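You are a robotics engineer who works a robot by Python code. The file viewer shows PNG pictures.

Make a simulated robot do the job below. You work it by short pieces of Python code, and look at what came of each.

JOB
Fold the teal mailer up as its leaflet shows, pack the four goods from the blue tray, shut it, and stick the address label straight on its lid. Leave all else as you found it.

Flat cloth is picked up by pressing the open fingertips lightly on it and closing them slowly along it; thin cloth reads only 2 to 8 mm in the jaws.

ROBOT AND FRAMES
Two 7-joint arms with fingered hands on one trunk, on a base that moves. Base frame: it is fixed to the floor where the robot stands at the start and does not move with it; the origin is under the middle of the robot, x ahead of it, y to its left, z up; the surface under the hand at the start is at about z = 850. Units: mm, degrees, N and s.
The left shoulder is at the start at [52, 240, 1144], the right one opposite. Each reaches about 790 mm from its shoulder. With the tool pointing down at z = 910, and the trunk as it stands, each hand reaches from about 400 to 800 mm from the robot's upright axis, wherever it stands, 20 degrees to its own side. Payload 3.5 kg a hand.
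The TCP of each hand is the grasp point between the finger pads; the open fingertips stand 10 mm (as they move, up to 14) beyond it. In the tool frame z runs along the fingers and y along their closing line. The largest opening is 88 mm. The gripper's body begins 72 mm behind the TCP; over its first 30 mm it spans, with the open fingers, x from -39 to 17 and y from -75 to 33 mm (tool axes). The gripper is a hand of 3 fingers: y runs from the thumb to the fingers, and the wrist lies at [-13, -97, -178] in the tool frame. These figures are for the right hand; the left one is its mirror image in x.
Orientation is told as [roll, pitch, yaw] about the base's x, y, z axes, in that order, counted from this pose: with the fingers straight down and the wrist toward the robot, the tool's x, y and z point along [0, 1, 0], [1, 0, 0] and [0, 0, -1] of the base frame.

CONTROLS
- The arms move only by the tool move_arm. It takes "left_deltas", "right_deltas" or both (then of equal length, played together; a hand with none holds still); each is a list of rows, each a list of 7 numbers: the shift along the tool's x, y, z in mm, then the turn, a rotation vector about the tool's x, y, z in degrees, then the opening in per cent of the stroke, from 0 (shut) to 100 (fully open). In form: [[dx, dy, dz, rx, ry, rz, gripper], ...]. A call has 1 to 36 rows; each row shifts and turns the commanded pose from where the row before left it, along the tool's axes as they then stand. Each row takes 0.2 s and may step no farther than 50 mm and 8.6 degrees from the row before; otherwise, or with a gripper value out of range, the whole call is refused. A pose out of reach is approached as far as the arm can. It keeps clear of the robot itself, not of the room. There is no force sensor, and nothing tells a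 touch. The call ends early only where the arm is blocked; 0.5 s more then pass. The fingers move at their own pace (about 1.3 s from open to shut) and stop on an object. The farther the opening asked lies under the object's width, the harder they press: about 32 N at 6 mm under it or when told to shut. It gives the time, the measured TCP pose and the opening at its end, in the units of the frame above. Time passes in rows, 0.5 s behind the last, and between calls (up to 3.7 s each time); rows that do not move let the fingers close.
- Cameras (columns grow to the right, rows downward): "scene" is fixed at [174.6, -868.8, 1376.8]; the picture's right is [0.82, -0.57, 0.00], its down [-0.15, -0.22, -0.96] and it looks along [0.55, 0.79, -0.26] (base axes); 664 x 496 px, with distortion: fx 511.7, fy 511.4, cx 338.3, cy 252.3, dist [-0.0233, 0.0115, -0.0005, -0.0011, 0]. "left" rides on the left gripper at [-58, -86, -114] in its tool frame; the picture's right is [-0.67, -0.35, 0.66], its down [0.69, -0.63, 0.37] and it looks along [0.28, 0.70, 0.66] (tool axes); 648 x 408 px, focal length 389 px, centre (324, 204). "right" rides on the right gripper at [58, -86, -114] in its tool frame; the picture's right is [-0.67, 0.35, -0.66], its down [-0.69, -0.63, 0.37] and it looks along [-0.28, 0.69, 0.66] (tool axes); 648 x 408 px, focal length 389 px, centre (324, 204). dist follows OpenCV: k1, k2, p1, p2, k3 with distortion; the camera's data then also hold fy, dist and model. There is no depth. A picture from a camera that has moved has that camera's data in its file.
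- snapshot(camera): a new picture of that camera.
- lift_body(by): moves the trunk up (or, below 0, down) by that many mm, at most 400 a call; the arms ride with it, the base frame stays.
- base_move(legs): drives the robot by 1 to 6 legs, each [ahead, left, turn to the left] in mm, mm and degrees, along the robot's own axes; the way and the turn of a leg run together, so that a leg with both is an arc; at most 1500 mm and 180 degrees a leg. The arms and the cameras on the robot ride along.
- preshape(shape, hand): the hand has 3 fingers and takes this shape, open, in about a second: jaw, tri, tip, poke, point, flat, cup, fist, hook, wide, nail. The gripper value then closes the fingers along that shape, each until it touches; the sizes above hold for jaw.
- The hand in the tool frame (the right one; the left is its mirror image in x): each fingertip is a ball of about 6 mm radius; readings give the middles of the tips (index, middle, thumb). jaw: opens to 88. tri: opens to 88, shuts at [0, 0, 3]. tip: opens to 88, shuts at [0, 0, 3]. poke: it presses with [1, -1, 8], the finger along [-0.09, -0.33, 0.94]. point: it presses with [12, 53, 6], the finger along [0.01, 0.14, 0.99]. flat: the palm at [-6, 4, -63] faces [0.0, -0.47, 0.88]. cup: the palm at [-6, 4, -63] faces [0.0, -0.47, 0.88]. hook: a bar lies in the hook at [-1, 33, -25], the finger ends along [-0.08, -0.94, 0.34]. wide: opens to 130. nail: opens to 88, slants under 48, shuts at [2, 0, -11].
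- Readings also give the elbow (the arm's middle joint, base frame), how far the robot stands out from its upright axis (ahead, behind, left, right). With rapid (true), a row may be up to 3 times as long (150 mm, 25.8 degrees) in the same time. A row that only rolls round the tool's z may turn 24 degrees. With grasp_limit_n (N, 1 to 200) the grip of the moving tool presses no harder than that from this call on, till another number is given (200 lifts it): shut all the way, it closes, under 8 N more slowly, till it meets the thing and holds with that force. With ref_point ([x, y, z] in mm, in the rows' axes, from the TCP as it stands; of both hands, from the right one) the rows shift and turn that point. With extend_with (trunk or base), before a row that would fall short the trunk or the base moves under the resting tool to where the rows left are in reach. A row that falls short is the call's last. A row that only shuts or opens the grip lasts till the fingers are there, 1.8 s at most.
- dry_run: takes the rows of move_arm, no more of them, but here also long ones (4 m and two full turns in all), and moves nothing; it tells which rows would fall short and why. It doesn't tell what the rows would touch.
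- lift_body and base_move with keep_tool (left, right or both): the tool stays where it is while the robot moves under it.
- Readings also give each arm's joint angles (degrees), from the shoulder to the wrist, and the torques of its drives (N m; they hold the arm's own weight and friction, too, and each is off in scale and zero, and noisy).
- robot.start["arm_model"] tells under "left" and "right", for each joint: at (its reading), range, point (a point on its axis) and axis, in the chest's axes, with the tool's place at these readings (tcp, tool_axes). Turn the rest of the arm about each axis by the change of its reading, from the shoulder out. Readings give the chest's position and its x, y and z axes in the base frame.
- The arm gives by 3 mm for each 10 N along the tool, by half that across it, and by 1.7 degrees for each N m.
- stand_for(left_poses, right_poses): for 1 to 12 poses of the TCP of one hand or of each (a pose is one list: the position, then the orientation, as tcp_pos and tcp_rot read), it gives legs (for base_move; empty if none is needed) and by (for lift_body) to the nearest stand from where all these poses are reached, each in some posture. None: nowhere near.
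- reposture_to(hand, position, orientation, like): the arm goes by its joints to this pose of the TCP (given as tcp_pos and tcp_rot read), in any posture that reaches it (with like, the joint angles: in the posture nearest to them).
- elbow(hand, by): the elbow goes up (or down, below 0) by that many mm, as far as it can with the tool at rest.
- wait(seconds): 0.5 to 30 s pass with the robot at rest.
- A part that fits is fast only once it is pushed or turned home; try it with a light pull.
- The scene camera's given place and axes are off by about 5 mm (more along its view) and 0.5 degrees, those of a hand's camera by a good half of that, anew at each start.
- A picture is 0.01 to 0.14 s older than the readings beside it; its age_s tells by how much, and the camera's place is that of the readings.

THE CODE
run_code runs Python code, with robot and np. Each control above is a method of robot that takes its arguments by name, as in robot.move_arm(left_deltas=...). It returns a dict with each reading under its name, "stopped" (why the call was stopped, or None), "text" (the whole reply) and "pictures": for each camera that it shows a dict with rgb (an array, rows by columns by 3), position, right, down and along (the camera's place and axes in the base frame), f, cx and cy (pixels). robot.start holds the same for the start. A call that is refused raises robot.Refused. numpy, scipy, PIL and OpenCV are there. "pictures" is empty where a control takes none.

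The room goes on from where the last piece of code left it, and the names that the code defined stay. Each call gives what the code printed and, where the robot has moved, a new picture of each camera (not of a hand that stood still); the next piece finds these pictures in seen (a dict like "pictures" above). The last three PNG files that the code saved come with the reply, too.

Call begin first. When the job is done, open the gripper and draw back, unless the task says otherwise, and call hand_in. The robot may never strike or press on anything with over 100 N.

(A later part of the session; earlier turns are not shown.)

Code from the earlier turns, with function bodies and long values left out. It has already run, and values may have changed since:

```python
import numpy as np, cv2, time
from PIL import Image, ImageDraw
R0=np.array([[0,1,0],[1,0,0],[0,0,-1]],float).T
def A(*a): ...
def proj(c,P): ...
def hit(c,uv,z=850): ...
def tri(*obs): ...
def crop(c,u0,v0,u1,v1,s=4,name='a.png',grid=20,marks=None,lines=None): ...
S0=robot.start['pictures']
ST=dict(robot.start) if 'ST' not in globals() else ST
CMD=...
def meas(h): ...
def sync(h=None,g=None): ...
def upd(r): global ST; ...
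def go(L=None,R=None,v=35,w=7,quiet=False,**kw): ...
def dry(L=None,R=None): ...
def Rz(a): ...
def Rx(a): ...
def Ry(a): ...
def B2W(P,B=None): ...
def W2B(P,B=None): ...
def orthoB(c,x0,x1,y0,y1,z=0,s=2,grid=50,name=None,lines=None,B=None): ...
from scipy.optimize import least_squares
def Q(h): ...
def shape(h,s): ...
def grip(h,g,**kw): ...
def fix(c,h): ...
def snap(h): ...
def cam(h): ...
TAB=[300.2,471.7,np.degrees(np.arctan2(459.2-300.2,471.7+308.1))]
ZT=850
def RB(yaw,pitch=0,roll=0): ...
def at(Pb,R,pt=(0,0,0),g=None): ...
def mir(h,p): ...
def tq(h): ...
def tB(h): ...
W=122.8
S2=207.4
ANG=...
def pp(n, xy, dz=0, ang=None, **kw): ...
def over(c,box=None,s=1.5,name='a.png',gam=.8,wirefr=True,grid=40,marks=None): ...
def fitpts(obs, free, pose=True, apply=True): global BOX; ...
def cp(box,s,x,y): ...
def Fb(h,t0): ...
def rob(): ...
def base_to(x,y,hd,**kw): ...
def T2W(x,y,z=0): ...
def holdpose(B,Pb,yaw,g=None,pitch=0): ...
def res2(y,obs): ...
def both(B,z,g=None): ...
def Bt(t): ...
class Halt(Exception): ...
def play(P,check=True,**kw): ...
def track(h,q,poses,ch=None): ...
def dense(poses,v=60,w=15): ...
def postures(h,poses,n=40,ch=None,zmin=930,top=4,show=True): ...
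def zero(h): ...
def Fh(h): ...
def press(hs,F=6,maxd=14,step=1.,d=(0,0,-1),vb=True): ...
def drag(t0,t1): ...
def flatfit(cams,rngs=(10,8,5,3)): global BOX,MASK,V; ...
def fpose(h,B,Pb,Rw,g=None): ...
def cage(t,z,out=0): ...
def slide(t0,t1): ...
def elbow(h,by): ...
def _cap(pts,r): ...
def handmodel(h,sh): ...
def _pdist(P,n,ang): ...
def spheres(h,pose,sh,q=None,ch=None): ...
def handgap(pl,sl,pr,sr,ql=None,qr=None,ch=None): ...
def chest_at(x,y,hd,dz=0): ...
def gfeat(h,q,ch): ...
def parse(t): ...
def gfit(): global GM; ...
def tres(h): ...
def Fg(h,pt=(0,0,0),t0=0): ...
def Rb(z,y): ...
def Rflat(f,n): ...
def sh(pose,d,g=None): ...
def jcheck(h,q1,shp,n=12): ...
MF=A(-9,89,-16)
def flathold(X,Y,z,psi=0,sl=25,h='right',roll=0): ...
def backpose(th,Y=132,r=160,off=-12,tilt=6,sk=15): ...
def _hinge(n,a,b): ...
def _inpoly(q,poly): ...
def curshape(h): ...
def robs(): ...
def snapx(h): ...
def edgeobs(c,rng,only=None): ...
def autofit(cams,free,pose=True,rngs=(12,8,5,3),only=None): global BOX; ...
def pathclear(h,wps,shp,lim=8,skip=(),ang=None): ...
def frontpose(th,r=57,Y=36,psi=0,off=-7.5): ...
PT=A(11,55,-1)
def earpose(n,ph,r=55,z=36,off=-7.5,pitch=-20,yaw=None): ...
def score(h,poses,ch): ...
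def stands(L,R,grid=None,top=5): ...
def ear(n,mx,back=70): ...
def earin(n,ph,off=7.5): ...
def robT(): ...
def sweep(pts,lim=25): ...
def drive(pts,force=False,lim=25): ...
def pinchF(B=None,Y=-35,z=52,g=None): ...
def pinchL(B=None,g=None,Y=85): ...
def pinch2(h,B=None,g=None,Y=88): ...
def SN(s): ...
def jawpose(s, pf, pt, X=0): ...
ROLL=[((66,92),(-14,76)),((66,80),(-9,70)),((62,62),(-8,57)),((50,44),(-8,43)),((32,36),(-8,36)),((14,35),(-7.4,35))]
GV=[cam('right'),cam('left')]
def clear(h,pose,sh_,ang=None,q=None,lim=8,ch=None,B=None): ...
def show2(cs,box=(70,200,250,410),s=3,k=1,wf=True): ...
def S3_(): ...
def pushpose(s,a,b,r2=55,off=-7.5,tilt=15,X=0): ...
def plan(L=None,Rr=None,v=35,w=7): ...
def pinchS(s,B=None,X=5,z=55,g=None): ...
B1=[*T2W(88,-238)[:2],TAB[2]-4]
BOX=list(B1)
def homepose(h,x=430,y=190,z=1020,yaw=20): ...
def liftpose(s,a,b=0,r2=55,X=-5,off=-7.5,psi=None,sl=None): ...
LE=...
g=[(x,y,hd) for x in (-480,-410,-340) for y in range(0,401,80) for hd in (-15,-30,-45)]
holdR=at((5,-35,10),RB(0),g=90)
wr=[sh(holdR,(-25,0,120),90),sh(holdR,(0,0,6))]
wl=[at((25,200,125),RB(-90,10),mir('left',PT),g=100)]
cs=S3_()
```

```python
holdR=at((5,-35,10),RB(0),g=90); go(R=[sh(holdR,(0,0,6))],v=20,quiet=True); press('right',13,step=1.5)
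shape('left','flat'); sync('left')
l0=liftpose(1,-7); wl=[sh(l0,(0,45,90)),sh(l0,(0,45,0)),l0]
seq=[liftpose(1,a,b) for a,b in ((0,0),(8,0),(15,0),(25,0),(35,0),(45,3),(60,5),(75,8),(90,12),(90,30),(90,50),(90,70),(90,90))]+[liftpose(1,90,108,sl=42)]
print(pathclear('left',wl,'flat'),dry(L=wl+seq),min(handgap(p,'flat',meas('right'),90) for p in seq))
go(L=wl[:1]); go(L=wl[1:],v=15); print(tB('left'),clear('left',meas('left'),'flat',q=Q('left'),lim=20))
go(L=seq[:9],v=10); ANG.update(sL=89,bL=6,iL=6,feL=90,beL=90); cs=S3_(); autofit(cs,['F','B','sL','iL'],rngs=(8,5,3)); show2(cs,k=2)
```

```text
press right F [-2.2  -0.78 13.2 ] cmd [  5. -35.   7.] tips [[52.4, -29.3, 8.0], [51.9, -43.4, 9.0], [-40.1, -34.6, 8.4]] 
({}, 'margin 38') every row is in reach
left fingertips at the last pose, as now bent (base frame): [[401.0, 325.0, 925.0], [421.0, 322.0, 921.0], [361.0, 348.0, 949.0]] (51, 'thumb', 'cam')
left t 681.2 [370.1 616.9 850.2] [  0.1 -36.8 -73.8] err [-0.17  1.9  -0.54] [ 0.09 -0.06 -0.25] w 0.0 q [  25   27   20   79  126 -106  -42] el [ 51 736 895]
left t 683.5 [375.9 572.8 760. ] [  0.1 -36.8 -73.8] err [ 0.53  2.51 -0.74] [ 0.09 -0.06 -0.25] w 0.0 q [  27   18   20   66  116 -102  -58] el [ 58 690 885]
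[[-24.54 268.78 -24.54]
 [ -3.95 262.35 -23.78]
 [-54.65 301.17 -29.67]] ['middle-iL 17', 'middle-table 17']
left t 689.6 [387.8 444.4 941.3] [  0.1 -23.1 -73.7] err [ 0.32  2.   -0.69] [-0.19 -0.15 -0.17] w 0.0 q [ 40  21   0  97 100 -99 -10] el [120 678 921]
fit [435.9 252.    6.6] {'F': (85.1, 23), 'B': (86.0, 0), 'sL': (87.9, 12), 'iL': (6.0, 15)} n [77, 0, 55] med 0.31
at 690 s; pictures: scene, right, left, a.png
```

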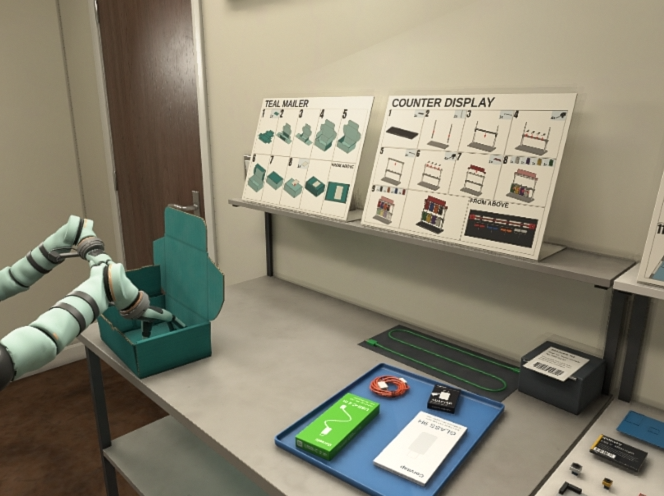

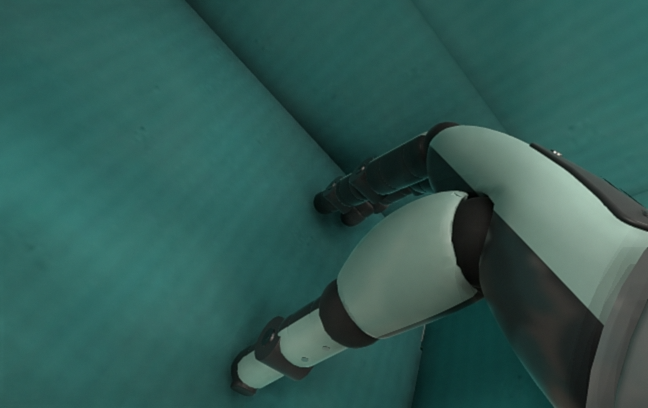

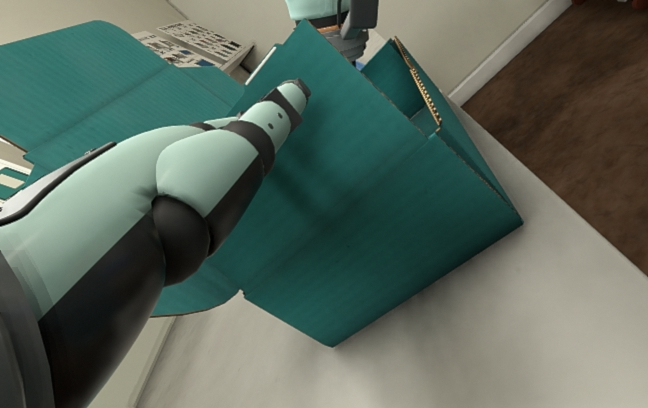

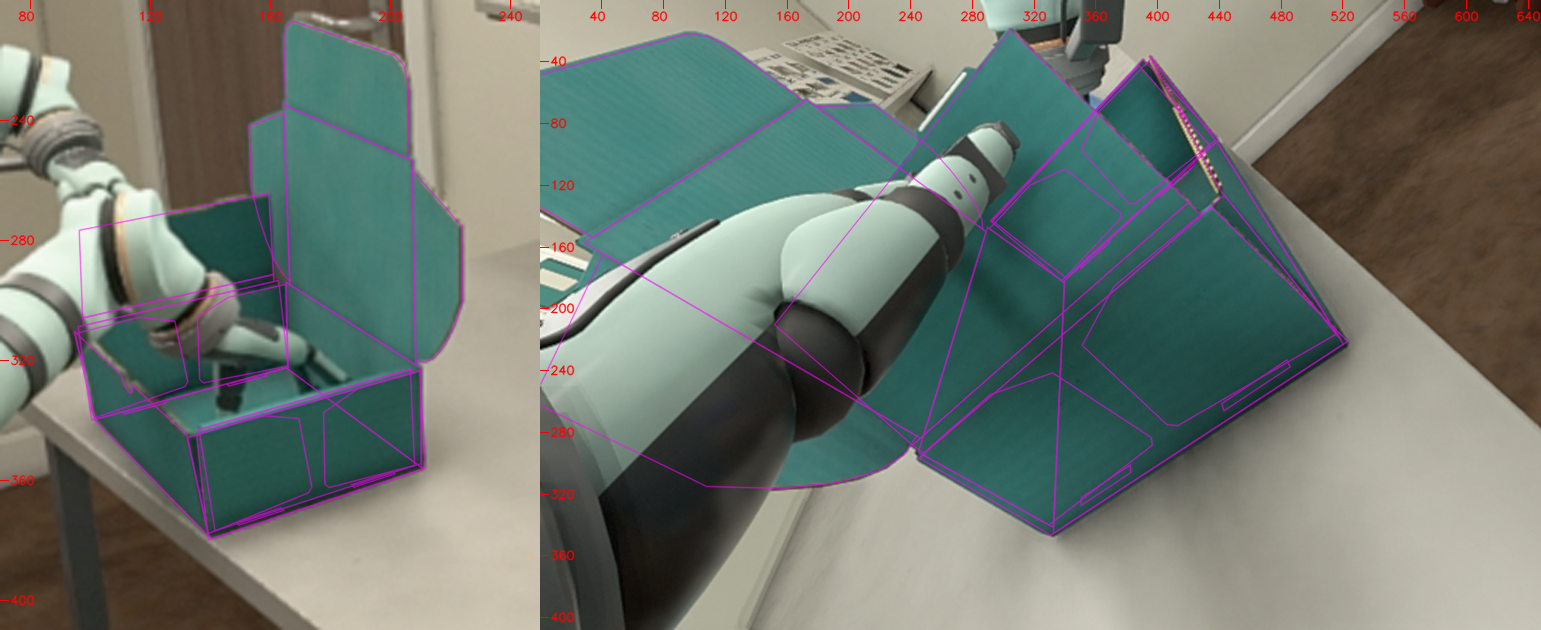

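```python
print(Fh('right'),tB('right'),ST['right_fingertips'],W2B(meas('right')[0]))
if Fh('right')[2]<7: raise Halt('hold weak')
seq=[liftpose(1,a,b) for a,b in ((90,30),(90,50),(90,70),(90,90))]+[liftpose(1,90,108,sl=42)]
go(L=seq,v=8); print(Fg('left',mir('left',MF)),Fh('right'))
go(L=[liftpose(1,a,b) for a,b in ((90,80),(80,55),(65,35),(50,20))],v=12,quiet=True)
go(L=[sh(CMD['left'],(0,25,0)),sh(CMD['left'],(0,45,50))],quiet=True); shape('left','jaw'); sync('left')
ANG.update(sL=65,bL=30,iL=30); cs=S3_(); autofit(cs,['sL','iL','F','B'],rngs=(10,6,3)); show2(cs,k=2)
```

```text
[-0.33 -0.35 11.64] [[ 47.49 -26.34   6.49]
 [ 53.19 -40.53   8.33]
 [-34.52 -31.11   7.51]] [[4.6, 41.0, 5.2], [-9.6, 46.7, 3.4], [-0.1, -41.0, 3.6]] [  6.46 -30.97  11.4 ]
left t 692.3 [386.9 399.5 915.5] [  0.1   5.  -73.6] err [-2.51  1.67 -0.02] [-0.1  -0.13 -0.16] w 0.0 q [  55   22  -19   88   92 -113   12] el [177 646 974]
[ 0.18 -0.82  0.72] [-0.84 -0.15 11.92]
fit [435.8 252.5   6.4] {'sL': (62.8, 13), 'iL': (25.5, 22), 'F': (85.0, 22), 'B': (85.8, 0)} n [85, 0, 69] med 0.25
at 698 s; pictures: scene, left, a.png
```

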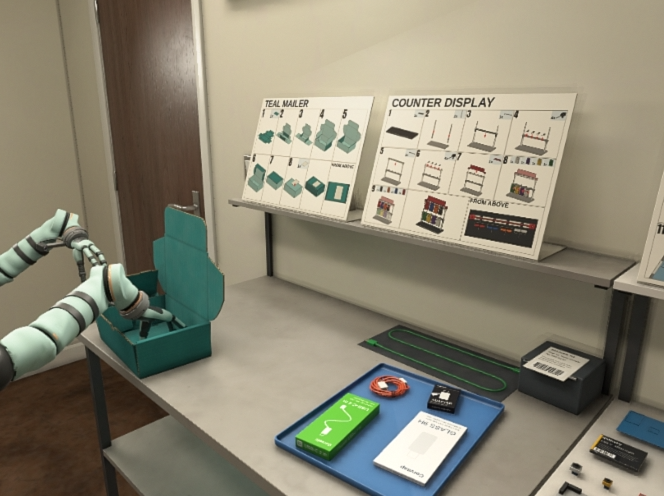

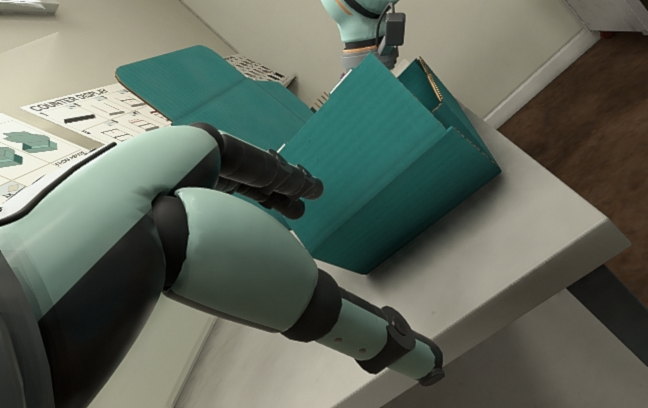

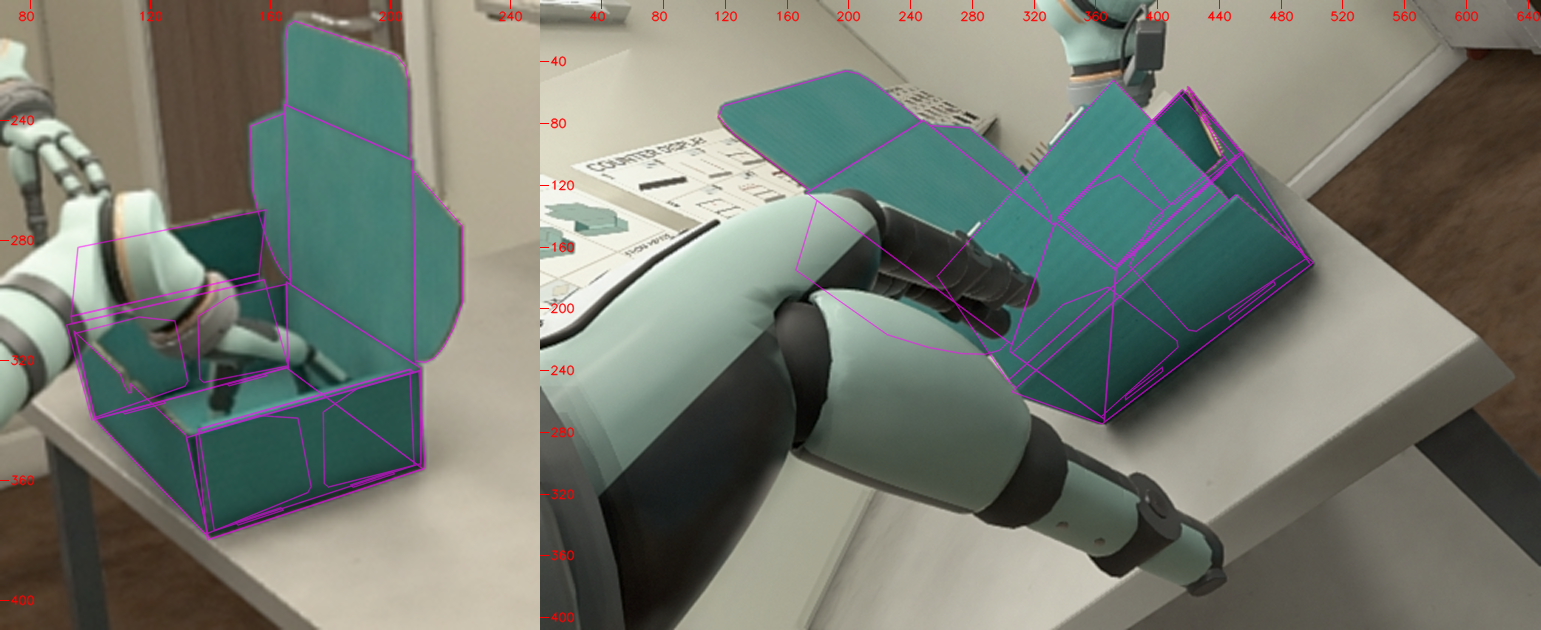

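```python
a0,b0=ANG['sL'],ANG['bL']+ANG['iL']
wl=[pushpose(1,a0,b0,off=-45),pushpose(1,a0,b0,off=-12)]
seq=[pushpose(1,a,b) for a,b in ((a0,b0),(80,b0+8),(90,b0+18),(90,85))]+[jawpose(1,*r) for r in ROLL[:4]]+[jawpose(1,(32,37),(-7.5,37))]
print(pathclear('left',wl,100),dry(L=wl+seq),min(handgap(p,p[2],meas('right'),90) for p in seq))
go(L=wl[:1],quiet=True); go(L=wl[1:],v=12,grasp_limit_n=200)
M=mir('left',A(0,0,0))
go(L=seq[:5],v=7); print(Fg('left'),tB('left'),CMD['left'][2])
go(L=seq[5:8],v=5); print(Fg('left'),tB('left'),CMD['left'][2])
go(L=seq[8:],v=4); print(Fg('left'),tB('left'),CMD['left'][2])
ANG.update(sL=90,bL=80,iL=80); cs=S3_(); autofit(cs,['sL','F','B'],rngs=(6,4,3)); show2(cs,k=2)
```

```text
({'index-iL': (5.0, 0.88), 'middle-iL': (3.0, 0.88)}, 'margin 44') every row is in reach
left fingertips at the last pose, as now bent (base frame): [[425.0, 313.0, 887.0], [439.0, 314.0, 886.0], [413.0, 407.0, 886.0]] (58, 'middle', 'palm')
left t 700.0 [417.1 444.5 971.8] [ -0.2 -14.8 -83.3] err [2.61 2.83 0.46] [0.18 0.21 0.23] w 82.0 q [  54   28   -7   82  111 -107  -11] el [176 685 986]
left t 704.1 [426.2 351.3 936.2] [ -0.1 -11.4 -83.5] err [ 1.3   2.13 -0.25] [-0.1   0.09  0.06] w 26.5 q [  60   16  -13   72   97 -100  -14] el [190 613 987]
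[ 1.64  3.44 -1.75] [[ -2.35  79.9   85.32]
 [ 10.06  68.86  89.16]
 [ -0.5  114.06  80.67]] 79.07308206532339
left t 707.4 [427.  353.6 894.2] [ -0.1  -1.  -83.5] err [ 2.61 -0.09 -1.8 ] [-0.02  0.1   0.07] w 46.9 q [  61   15  -17   67   91 -102  -13] el [191 601 994]
[ 0.06 -1.53  0.17] [[ -2.18  71.11  41.84]
 [ 11.12  71.02  41.62]
 [  3.64 130.92  41.48]] 52.28252278305991
left t 708.5 [424.4 361.5 890.2] [  0.1  -0.1 -83.5] err [ 0.98 -0.85  0.7 ] [-0.09 -0.11  0.08] w 33.4 q [  60   15  -18   68   91 -103  -12] el [187 608 990]
[-1.23 -3.5   1.65] [[ -4.58  86.09  36.93]
 [ 10.12  85.61  37.66]
 [ -0.14 124.6   39.47]] 31.250000000000018
fit [437.2 240.    7.8] {'sL': (85.6, 7), 'F': (88.1, 12), 'B': (85.5, 0)} n [74, 0, 14] med 0.26
at 709 s; pictures: scene, left, a.png
```

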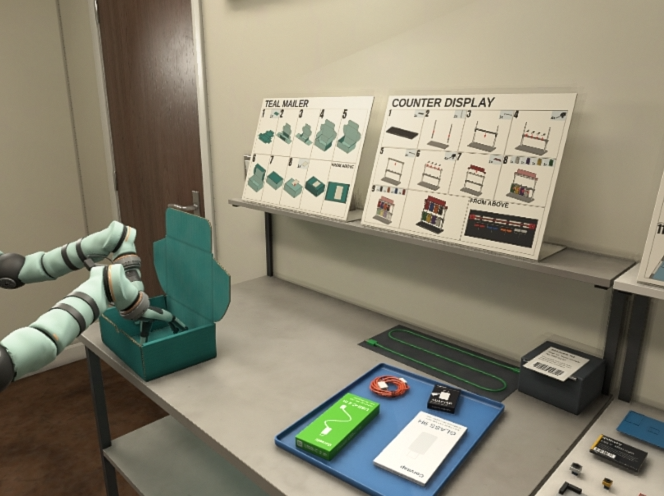

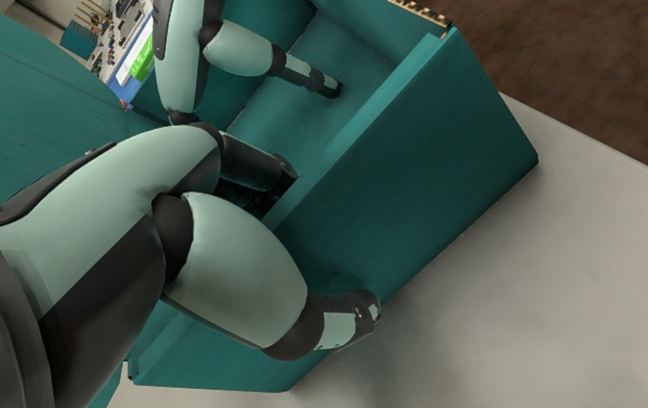

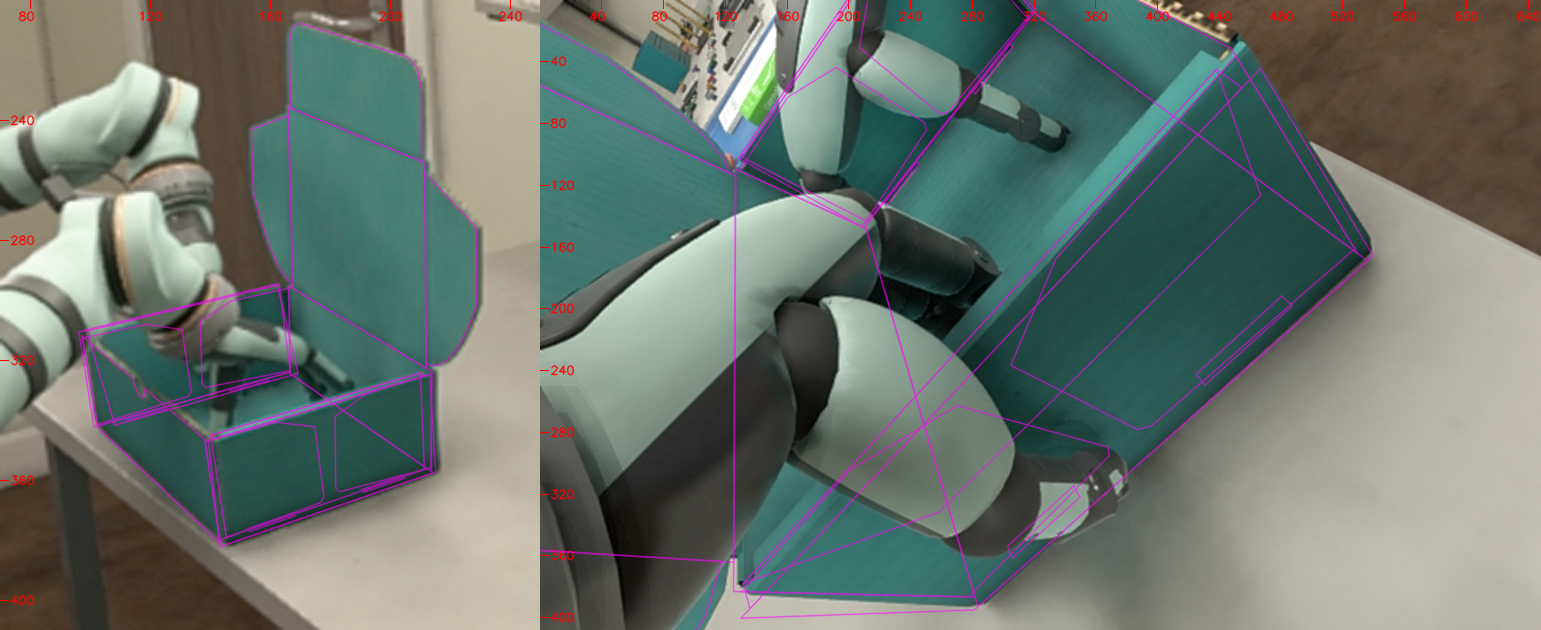

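```python
go(R=[sh(CMD['right'],(0,0,14))],v=4,quiet=True)
wr=[at((-10,-10,48),RB(28),g=40)]; print(handgap(meas('left'),30,wr[0],40)); go(R=wr,v=15,quiet=True)
cs=S3_(); autofit(cs,['sL','F','B'],rngs=(6,4,3)); print(tB('left'),ST['left_width'],Fg('left'))
play({'left':[[CMD['left'][0],CMD['left'][1],0]]*5},grasp_limit_n=200); print(ST['left_width'],Fg('left'),tB('left'))
go(L=[sh(CMD['left'],(0,0,1.5))],quiet=True); upd(robot.wait(seconds=1)); print(ST['left_width'],Fg('left'))
over(snapx('right'),(0,0,324,160),name='a.png',s=3,gam=.6,wirefr=False);
```

```text
(67, 'middle', 'index')
fit [436.3 247.6   7.4] {'sL': (84.7, 8), 'F': (88.4, 17), 'B': (85.5, 0)} n [71, 7, 12] med 0.26
[[ -0.76  99.13  35.5 ]
 [ 13.57 100.91  34.5 ]
 [  4.89 134.74  34.7 ]] 21.3 [ 0.34 -0.75 -0.38]
11.7 [ 0.64 -1.25 -1.9 ] [[ -0.77 108.87  38.6 ]
 [ 10.13 108.8   36.8 ]
 [  3.66 124.3   39.5 ]]
11.3 [ 0.42 -0.74 -1.47]
at 716 s; pictures: scene, right, left, a.png
```

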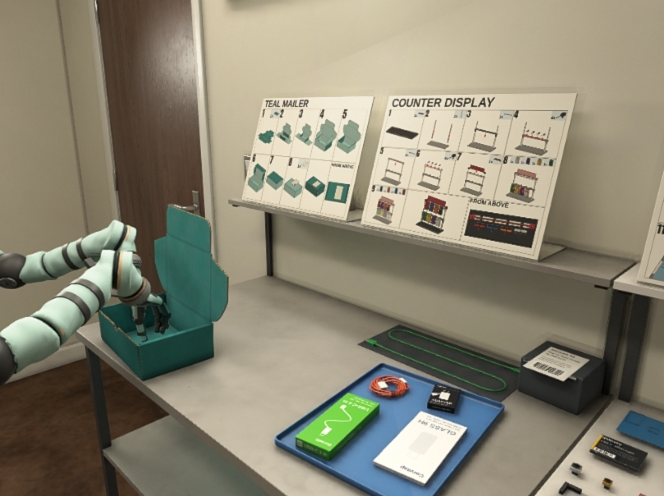

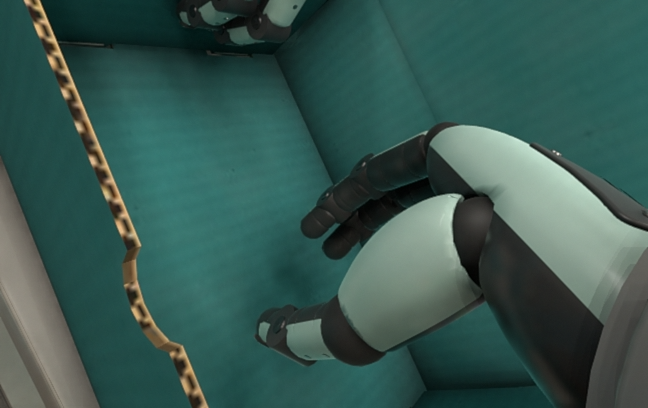

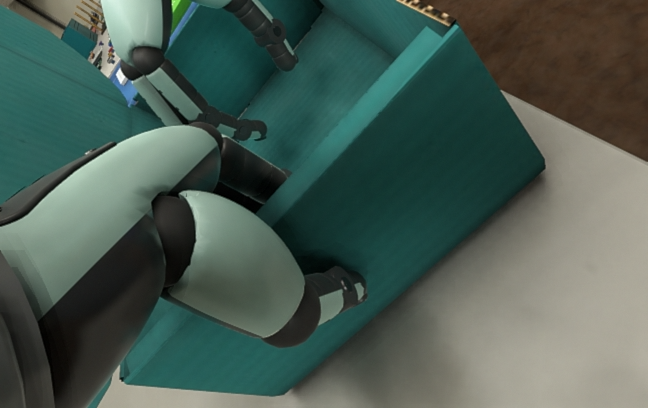

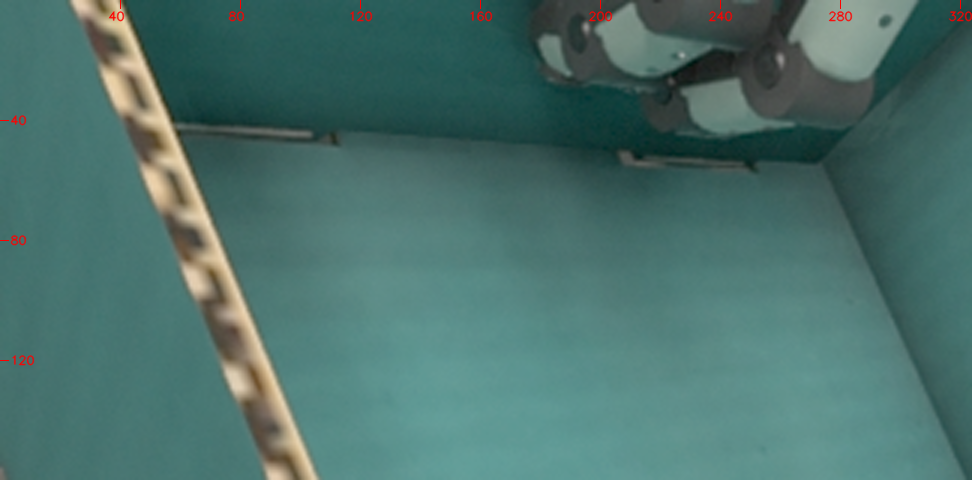

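```python
go(L=[sh(CMD['left'],(0,0,-3))],quiet=True); grip('left',32)
go(L=[sh(CMD['left'],(0,0,70))],v=10,quiet=True); go(L=[sh(CMD['left'],(-40,60,40))],quiet=True)
c1=snapx('right')
go(R=[sh(CMD['right'],(-10,0,75)),at((-110,-60,160),RB(15))],quiet=True)
ANG.update(sL=88,bL=90,iL=90); cs=S3_(); autofit(cs,['F','B','sR','sL','lid'],rngs=(8,5,3)); print(W2B([*BOX[:2],ZT],TAB),BOX[2]-TAB[2]); show2(cs,k=2,wf=False)
over(c1,(0,0,324,120),name='b.png',s=3,gam=.6,wirefr=False);
```

```text
fit [436.5 244.1   7. ] {'F': (88.1, 25), 'B': (85.6, 0), 'sR': (93.3, 13), 'sL': (90.0, 15), 'lid': (0.8, 0)} n [84, 21, 25] med 0.30
[  88.12 -250.26    0.  ] -4.567565181657014
at 722 s; pictures: scene, right, left, a.png, b.png
```

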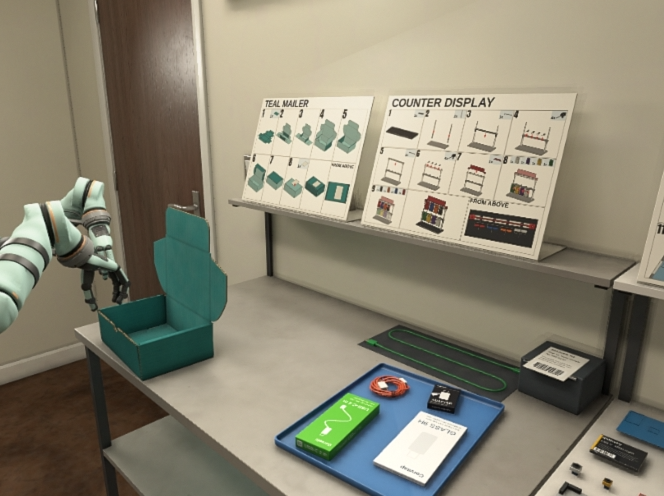

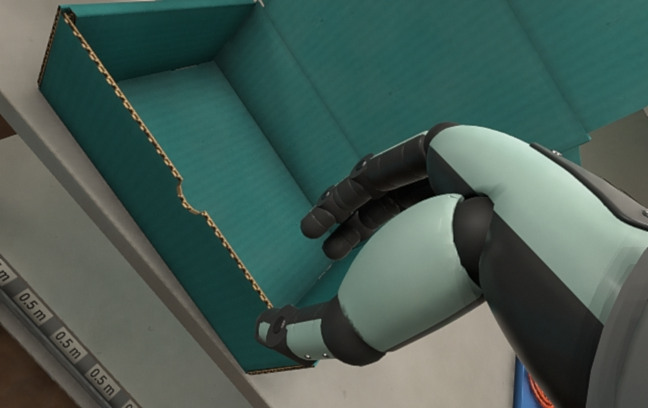

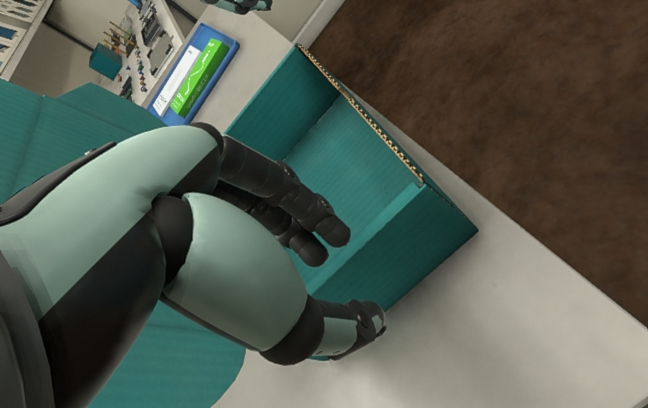

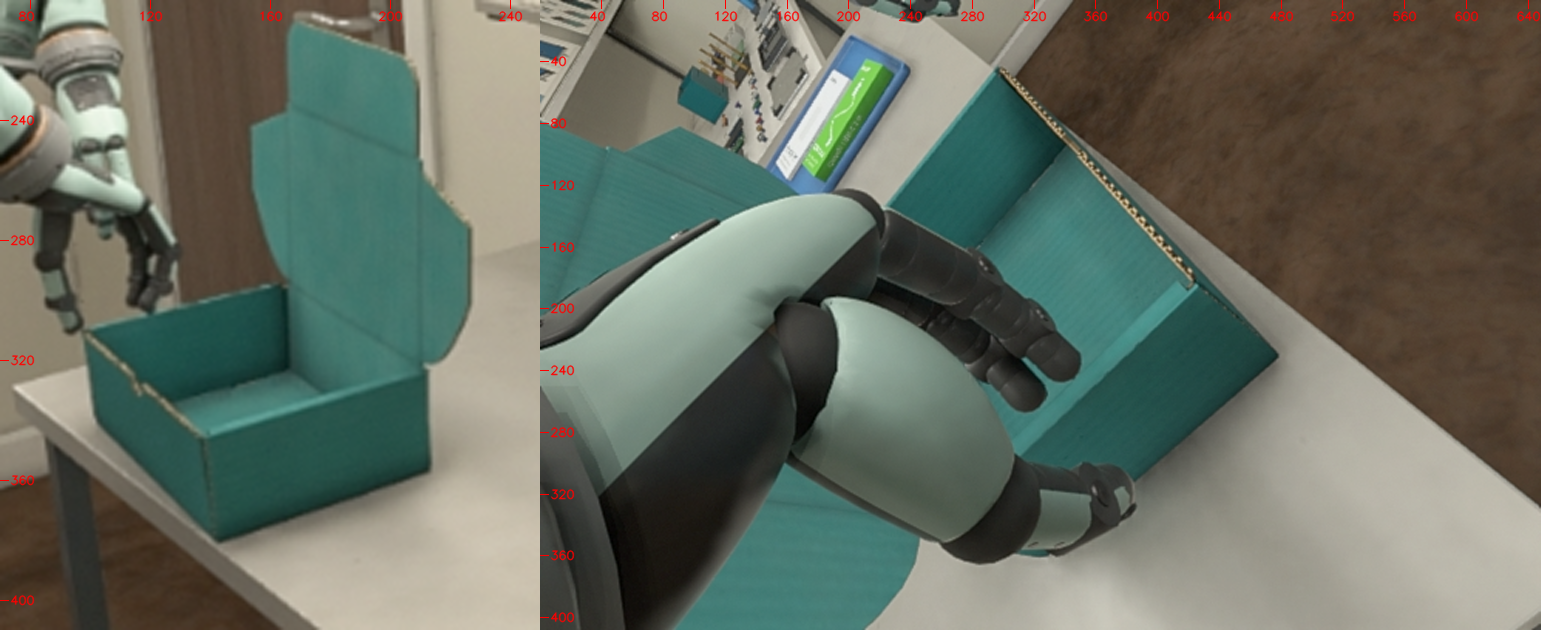

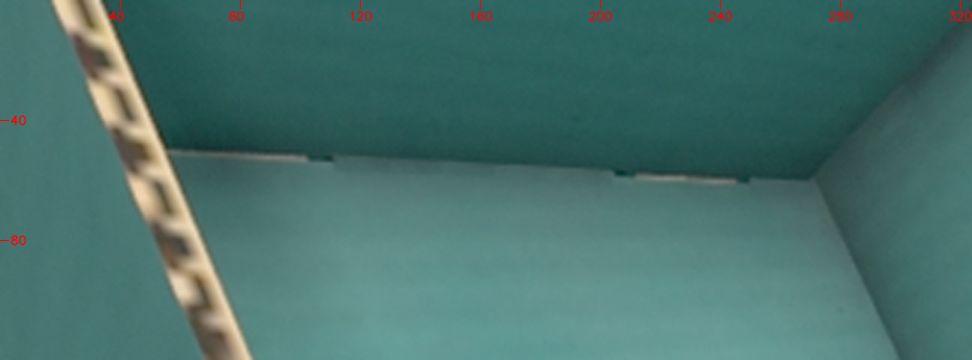

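```python
ANG.update(sR=89,sL=89)
go([homepose('left')],[homepose('right')],quiet=True)
drive([(-470,0,0),(-430,-340,0)])
cs=S3_(); autofit(cs,['B'],rngs=(8,5,3))
def pinchS(s,B=None,X=-5,z=58,g=None,yaw=75):
    B=B or BOX; return [B2W((X,s*(W-2),z),B),Rz(B[2]-s*yaw)@R0,g]
B0=list(BOX); B1=[*T2W(135,-440)[:2],TAB[2]]
wl=[sh(pinchS(1),(0,0,70),35),pinchS(1)]; wr=[sh(pinchS(-1),(0,0,70),35),pinchS(-1)]
print(pathclear('left',wl,35),pathclear('right',wr,35),dry(wl+[pinchS(1,B1)],wr+[pinchS(-1,B1)]))
```

```text
robot (table) [-427.23 -336.43    0.88] [482.0, 264.0, 538.0, 559.0]
fit [437.4 243.8   7. ] {'B': (85.7, 0)} n [48, 19, 24] med 0.31
({'middle-bL': (7.0, 0.83), 'middle-iL': (7.0, 0.83), 'thumb-sL': (7.0, 0.92), 'thumb-bL': (8.0, 0.92)}, 'margin 9') ({'middle-bR': (7.0, 0.83), 'middle-iR': (7.0, 0.83), 'thumb-sR': (7.0, 0.92), 'thumb-bR': (8.0, 0.92)}, 'margin 8') every row is in reach
left fingertips at the last pose, as now bent (base frame): [[496.0, 166.0, 904.0], [509.0, 172.0, 905.0], [483.0, 204.0, 906.0]]
right fingertips at the last pose, as now bent (base frame): [[535.0, -26.0, 905.0], [549.0, -26.0, 905.0], [538.0, -73.0, 905.0]]
at 730 s; pictures: scene, right, left
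```

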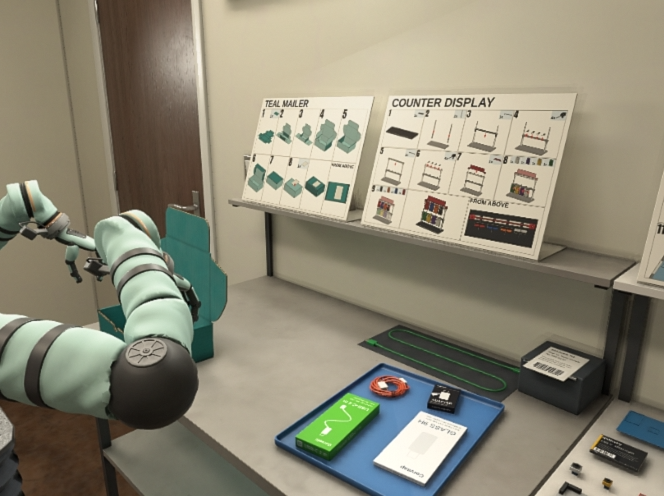

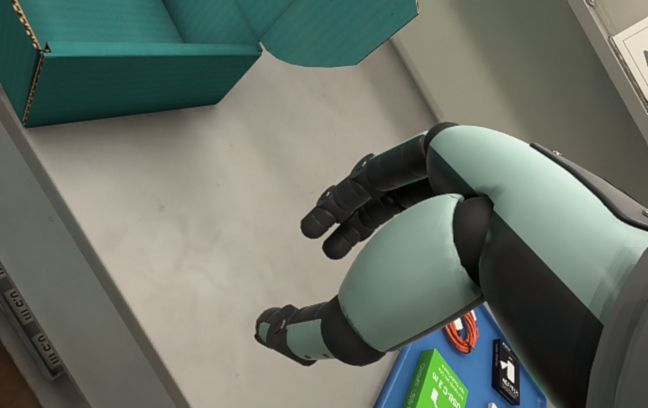

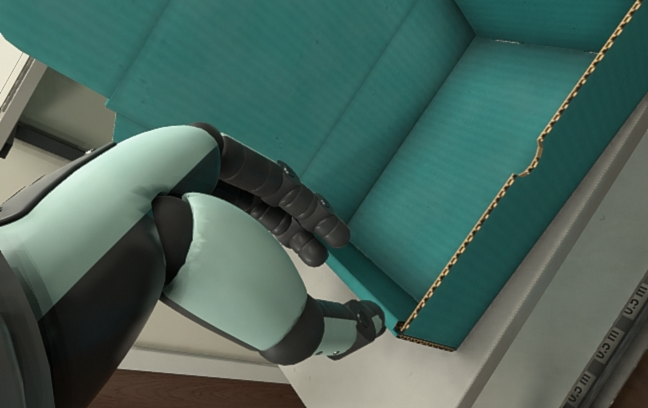

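```python
go(wl[:1],wr[:1],quiet=True); sync(); go(wl[1:],wr[1:],v=15,quiet=True)
go([[None,None,0]],[[None,None,0]],grasp_limit_n=6,quiet=True); print(Fg('left'),Fg('right'),ST['left_width'],ST['right_width'])
go([pinchS(1,Bt(t)) for t in (.25,.5,.75,1)],[pinchS(-1,Bt(t)) for t in (.25,.5,.75,1)],v=9,w=1.5); print(Fg('left'),Fg('right'))
go([[None,None,35]],[[None,None,35]],quiet=True); BOX=list(B1)
go([sh(CMD['left'],(0,0,65))],[sh(CMD['right'],(0,0,65))],v=12,quiet=True)
go([sh(CMD['left'],(-60,50,30))],[sh(CMD['right'],(-60,-50,30))],quiet=True)
cs=S3_(); autofit(cs,['F','B','sR','sL','lid'],rngs=(10,8,5,3)); print(W2B([*BOX[:2],ZT],TAB),BOX[2]-TAB[2])
go([homepose('left')],[homepose('right')],quiet=True)
drive([(-400,-680,0)]); go(R=[[None,None,100]],quiet=True)
```

```text
[ 0.45 -0.5  -1.04] [0.21 0.03 0.47] 6.7 10.4
left t 741.3 [491.9 183.3 909.2] [ -0.2   0.3 -63.6] err [ 0.55 -1.61  1.2 ] [ 0.18  0.31 -0.12] w 3.7 q [  58   14  -19   78   90 -107    0] el [211 370 976]
right t 741.3 [541.1 -52.4 909.1] [ 0.1  0.  86.5] err [ 1.48 -0.58  1.1 ] [ 0.01  0.1  -0.02] w 10.2 q [ 52  48 -24  82 116 -97 -18] el [ 303 -299 1026]
[-0.97 -1.9  -0.08] [ 0.04  1.64 -0.22]
fit [520.   66.7  11.7] {'F': (88.1, 29), 'B': (86.1, 0), 'sR': (89.9, 13), 'sL': (89.7, 10), 'lid': (0.2, 0)} n [37, 45, 52] med 0.35
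[ 134.46 -440.75    0.  ] 0.1816170457053552
robot (table) [-405.14 -680.07    0.38] [486.0, 264.0, 537.0, 555.0]
at 752 s; pictures: scene, right, left
```

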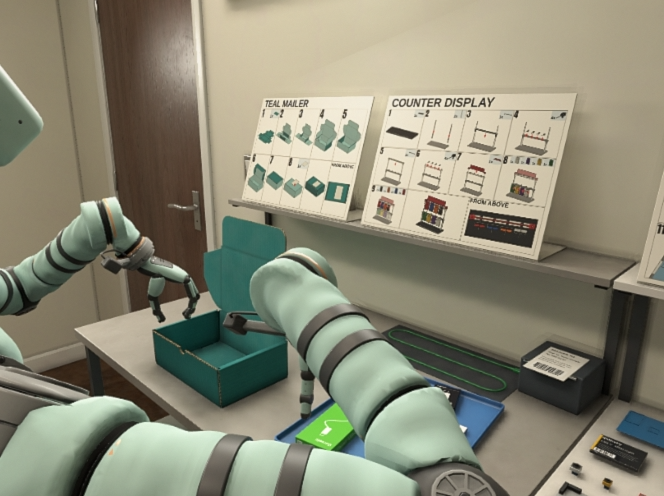

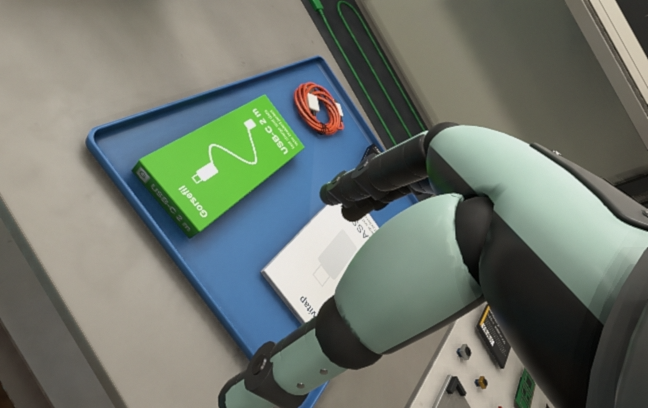

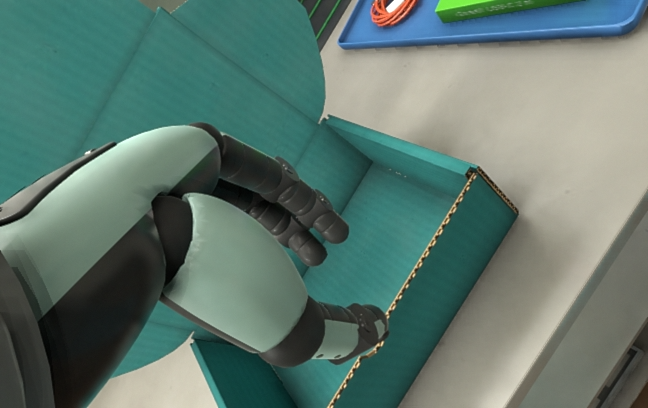

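```python
def RT(yaw,pitch=0,roll=0): return Rz(TAB[2]+yaw)@Ry(pitch)@Rx(roll)@R0
def tp(x,y,z,yaw=0,pitch=0,g=None,roll=0): return [T2W(x,y,z),RT(yaw,pitch,roll),g]
GV.append(cam('right')); GV.append(fix(S0['scene'],'scene'))
ims=[]
for w in (tp(210,-1010,130,25,5),tp(310,-950,110,15,0),tp(330,-1040,130,-5,-35)):
    t=dry(R=[w]); print(t[:150],pathclear('right',[w],100,lim=20))
    if t.startswith('every'): go(R=[w],quiet=True); upd(robot.wait(seconds=.5)); GV.append(snap('right')); ims.append(crop(GV[-1],0,0,430,408,s=1.3,name=None,grid=40))
Image.fromarray(np.hstack(ims)).save('a.png'); print(len(GV))
```

```text
every row is in reach
right fingertips at the last pose, as now bent (base frame): [[741.0, -444.0, 974.0], [752.0, -454.0, 974.0], [667.0, -506.0, 98 ({}, 'margin 9')
every row is in reach
right fingertips at the last pose, as now bent (base frame): [[833.0, -371.0, 958.0], [842.0, -383.0, 958.0], [748.0, -420.0, 96 ({}, 'margin 50')
every row is in reach
right fingertips at the last pose, as now bent (base frame): [[870.0, -471.0, 1005.0], [875.0, -485.0, 1007.0], [791.0, -485.0,  ({}, 'margin 50')
7
at 759 s; pictures: scene, right, a.png
```

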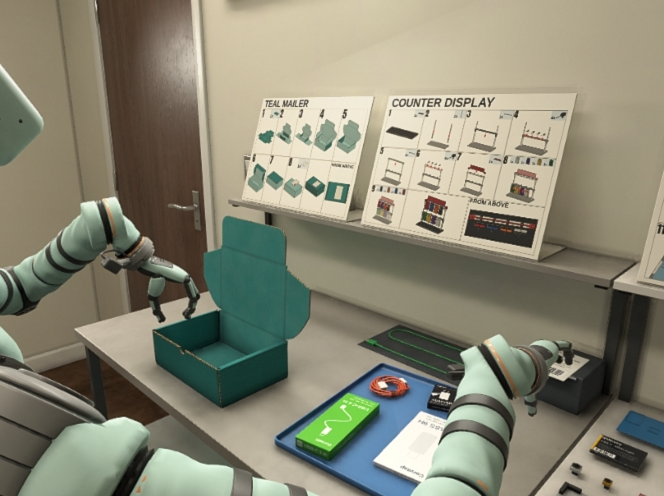

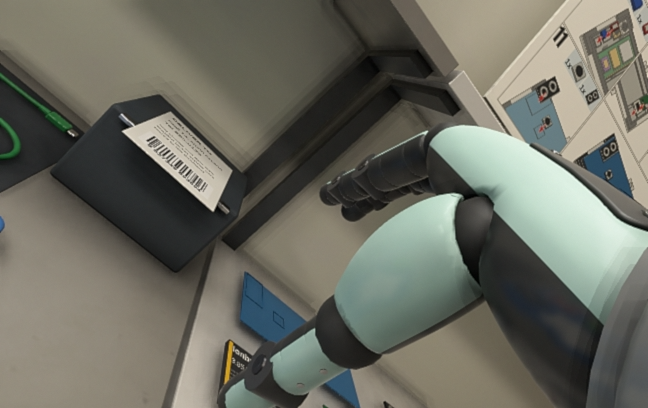

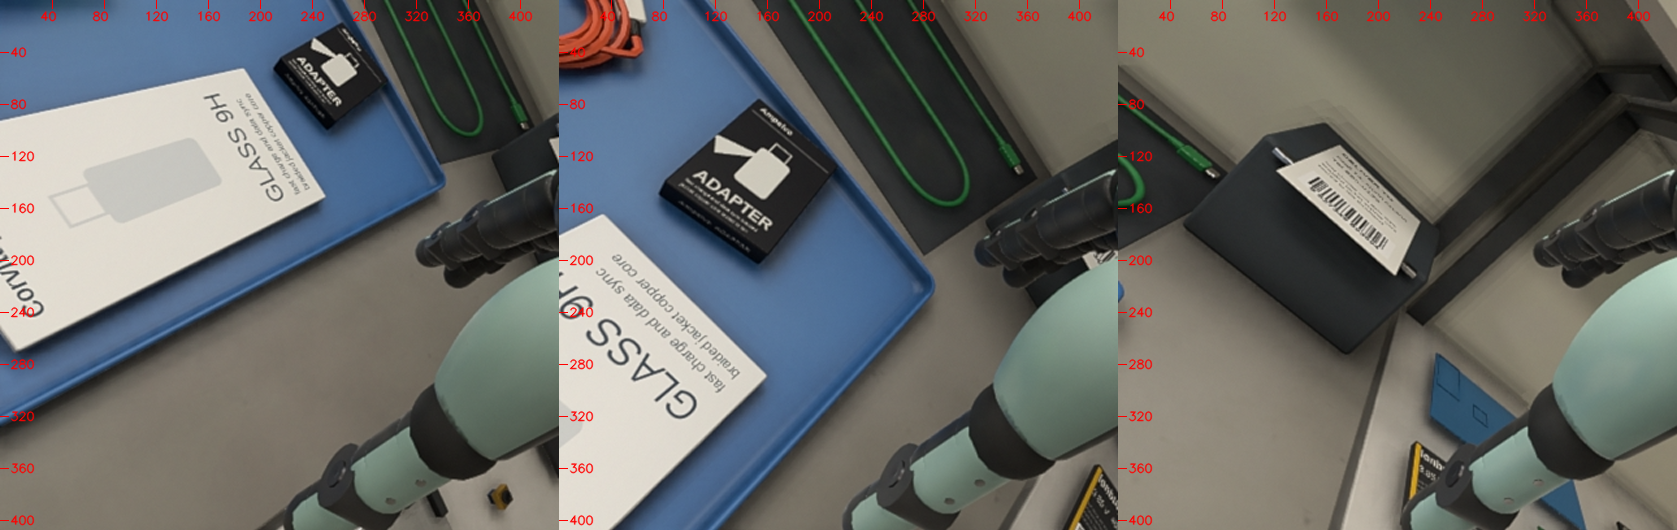

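```python
def rectfit(obs,x0):
    # obs: (camera, pixel); corners matched to the nearest; x = tX,tY,yaw,L,W,z
    def cor(x): return np.array([T2W(*(A(x[0],x[1],x[5])+Rz(x[2])@A(a*x[3]/2,b*x[4]/2,0))) for a,b in ((1,1),(1,-1),(-1,-1),(-1,1))])
    def res(x):
        C=cor(x); r=[]
        for c,uv in obs:
            d=proj(c,C)-np.array(uv); r+=list(d[np.argmin(np.linalg.norm(d,axis=1))])
        return r
    r=least_squares(res,x0,loss='soft_l1'); print(r.x.round(1),np.abs(r.fun).max().round(1),np.median(np.abs(r.fun)).round(1)); return r.x
f=lambda x,y,k=0:((x-559*k)/1.3,y/1.3)
GRN=rectfit([(GV[0],(104,227)),(GV[0],(275,148)),(GV[0],(170,320)),(GV[1],(488,18)),(GV[1],(430,83)),(GV[1],(598,183))]+[(GV[2],p) for p in ((139,160),(265,94),(304,146),(200,231))]+[(GV[3],p) for p in ((347,393),(380,404),(330,451),(296,436))],[165,-775,10,165,65,25])
WHT=rectfit([(GV[4],f(245,68)),(GV[4],f(325,196)),(GV[4],f(17,350)),(GV[5],f(604,214,1)),(GV[5],f(767,375,1)),(GV[2],(263,270)),(GV[0],(248,365))]+[(GV[3],p) for p in ((421,411),(467,427),(424,483),(374,461))],[235,-890,10,175,88,12])
ADP=rectfit([(GV[4],f(*p)) for p in ((341,23),(388,80),(331,117),(278,53))]+[(GV[5],f(*p,1)) for p in ((759,99),(836,168),(765,252),(661,182))]+[(GV[3],p) for p in ((436,384),(462,389),(456,405),(429,401))],[370,-840,20,55,50,20])
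print([W2B(hit(GV[3],p,850+z),TAB) for p,z in (((384,365),15),((504,406),15),((275,437),15))])
print(W2B(tri((GV[2],(318,108)),(GV[3],(389,386)),(GV[1],(418,27)))[0],TAB))
ims=[orthoB(GV[k],270,440,-800,-660,z=14,s=3,grid=20,B=TAB) for k in (1,2,3)]; Image.fromarray(np.hstack(ims)).save('a.png')
```

```text
[ 155.4 -766.4   11.1  156.7   65.    26.4] 4.1 0.4
[ 216.4 -895.7    8.7  164.9   87.1   10.2] 2.2 1.1
[ 351.5 -849.    20.7   65.3   47.8   21. ] 4.3 0.7
[array([ 371.41, -687.49,   15.  ]), array([ 400.92, -940.64,   15.  ]), array([  57.74, -714.75,   15.  ])]
[ 316.87 -743.77   11.37]
at 759 s; pictures: a.png
```

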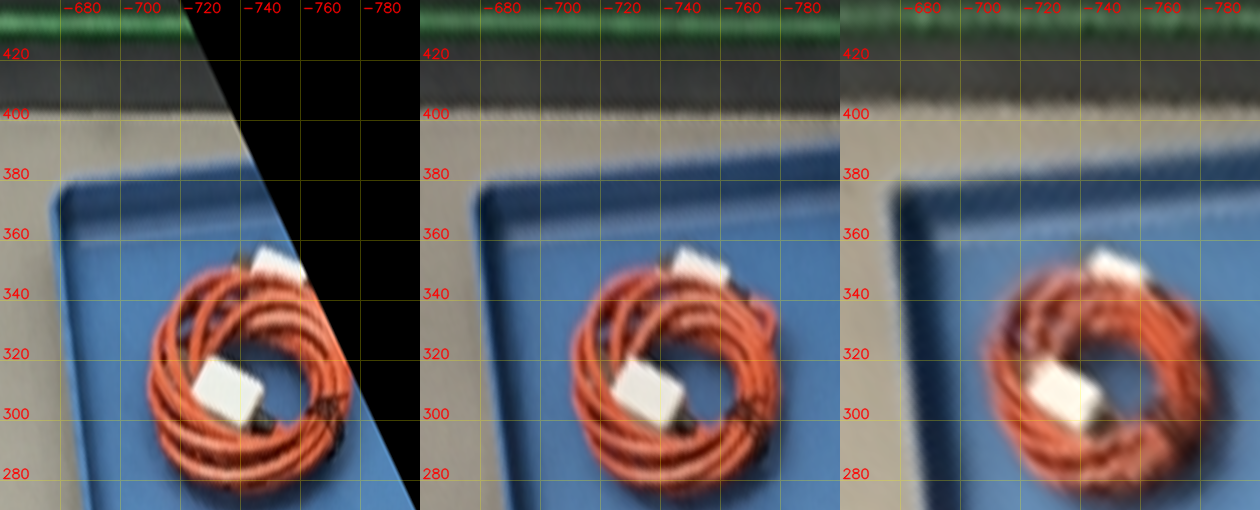

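```python
BW=[*T2W(WHT[0],WHT[1])[:2],TAB[2]+WHT[2]]
ims=[orthoB(GV[4],-110,110,-90,70,z=z,s=3,grid=10,B=BW) for z in (10,15)]; Image.fromarray(np.hstack(ims)).save('a.png')
def gp(o,z,g=None,d=(0,0),yaw=90):
    P=A(o[0],o[1],z)+Rz(o[2])@A(d[0],d[1],0); return tp(*P,o[2]+yaw,g=g)
COIL=[313,-744,0]
pl=at((3,0,14),RB(0))
RE=[gp(WHT,8),gp(WHT,150),gp(GRN,15),gp(ADP,12),gp(COIL,10,yaw=30),sh(pl,(0,0,110)),pl]
stands(None,RE,[(x,y,hd) for x in (-420,-360,-300) for y in range(-1000,-499,100) for hd in (-15,0,15,30)]);
```

```text
[(12, 99, 12, -300, -700, 30), (5, 99, 5, -300, -800, 30), (4, 99, 4, -300, -600, 30), (3, 99, 3, -300, -700, 15), (3, 99, 3, -360, -800, 30)]
at 759 s; pictures: a.png
```

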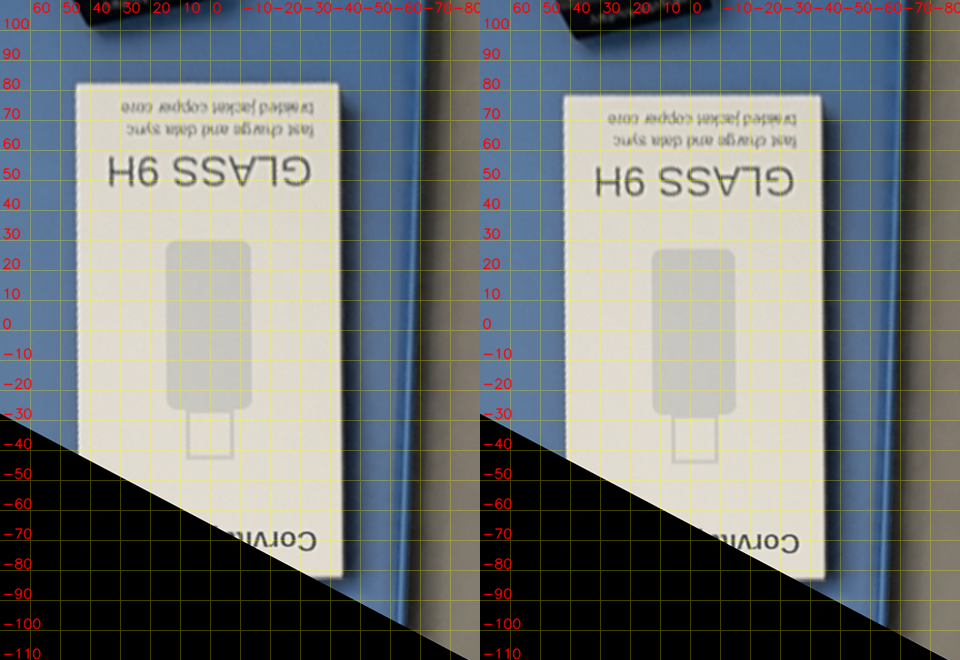

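```python
G_=[(x,y,hd) for x in (-420,-360,-300) for y in range(-1000,-499,100) for hd in (-15,0,15,30)]
stands(None,[gp(WHT,8),gp(WHT,150),gp(GRN,15),sh(pl,(0,0,110)),pl],G_,top=3)
stands([gp(WHT,8,yaw=-90),gp(WHT,150,yaw=-90),gp(GRN,15,yaw=-90),sh(pl,(0,0,110)),pl],None,G_,top=3);
```

```text
[(18, 99, 18, -420, -700, 30), (16, 99, 16, -360, -800, 30), (16, 99, 16, -420, -600, 15)]
[(42, 42, 99, -360, -1000, -15), (41, 41, 99, -360, -1000, 0), (40, 40, 99, -300, -1000, 0)]
at 759 s; pictures: none, as the robot has not moved
```

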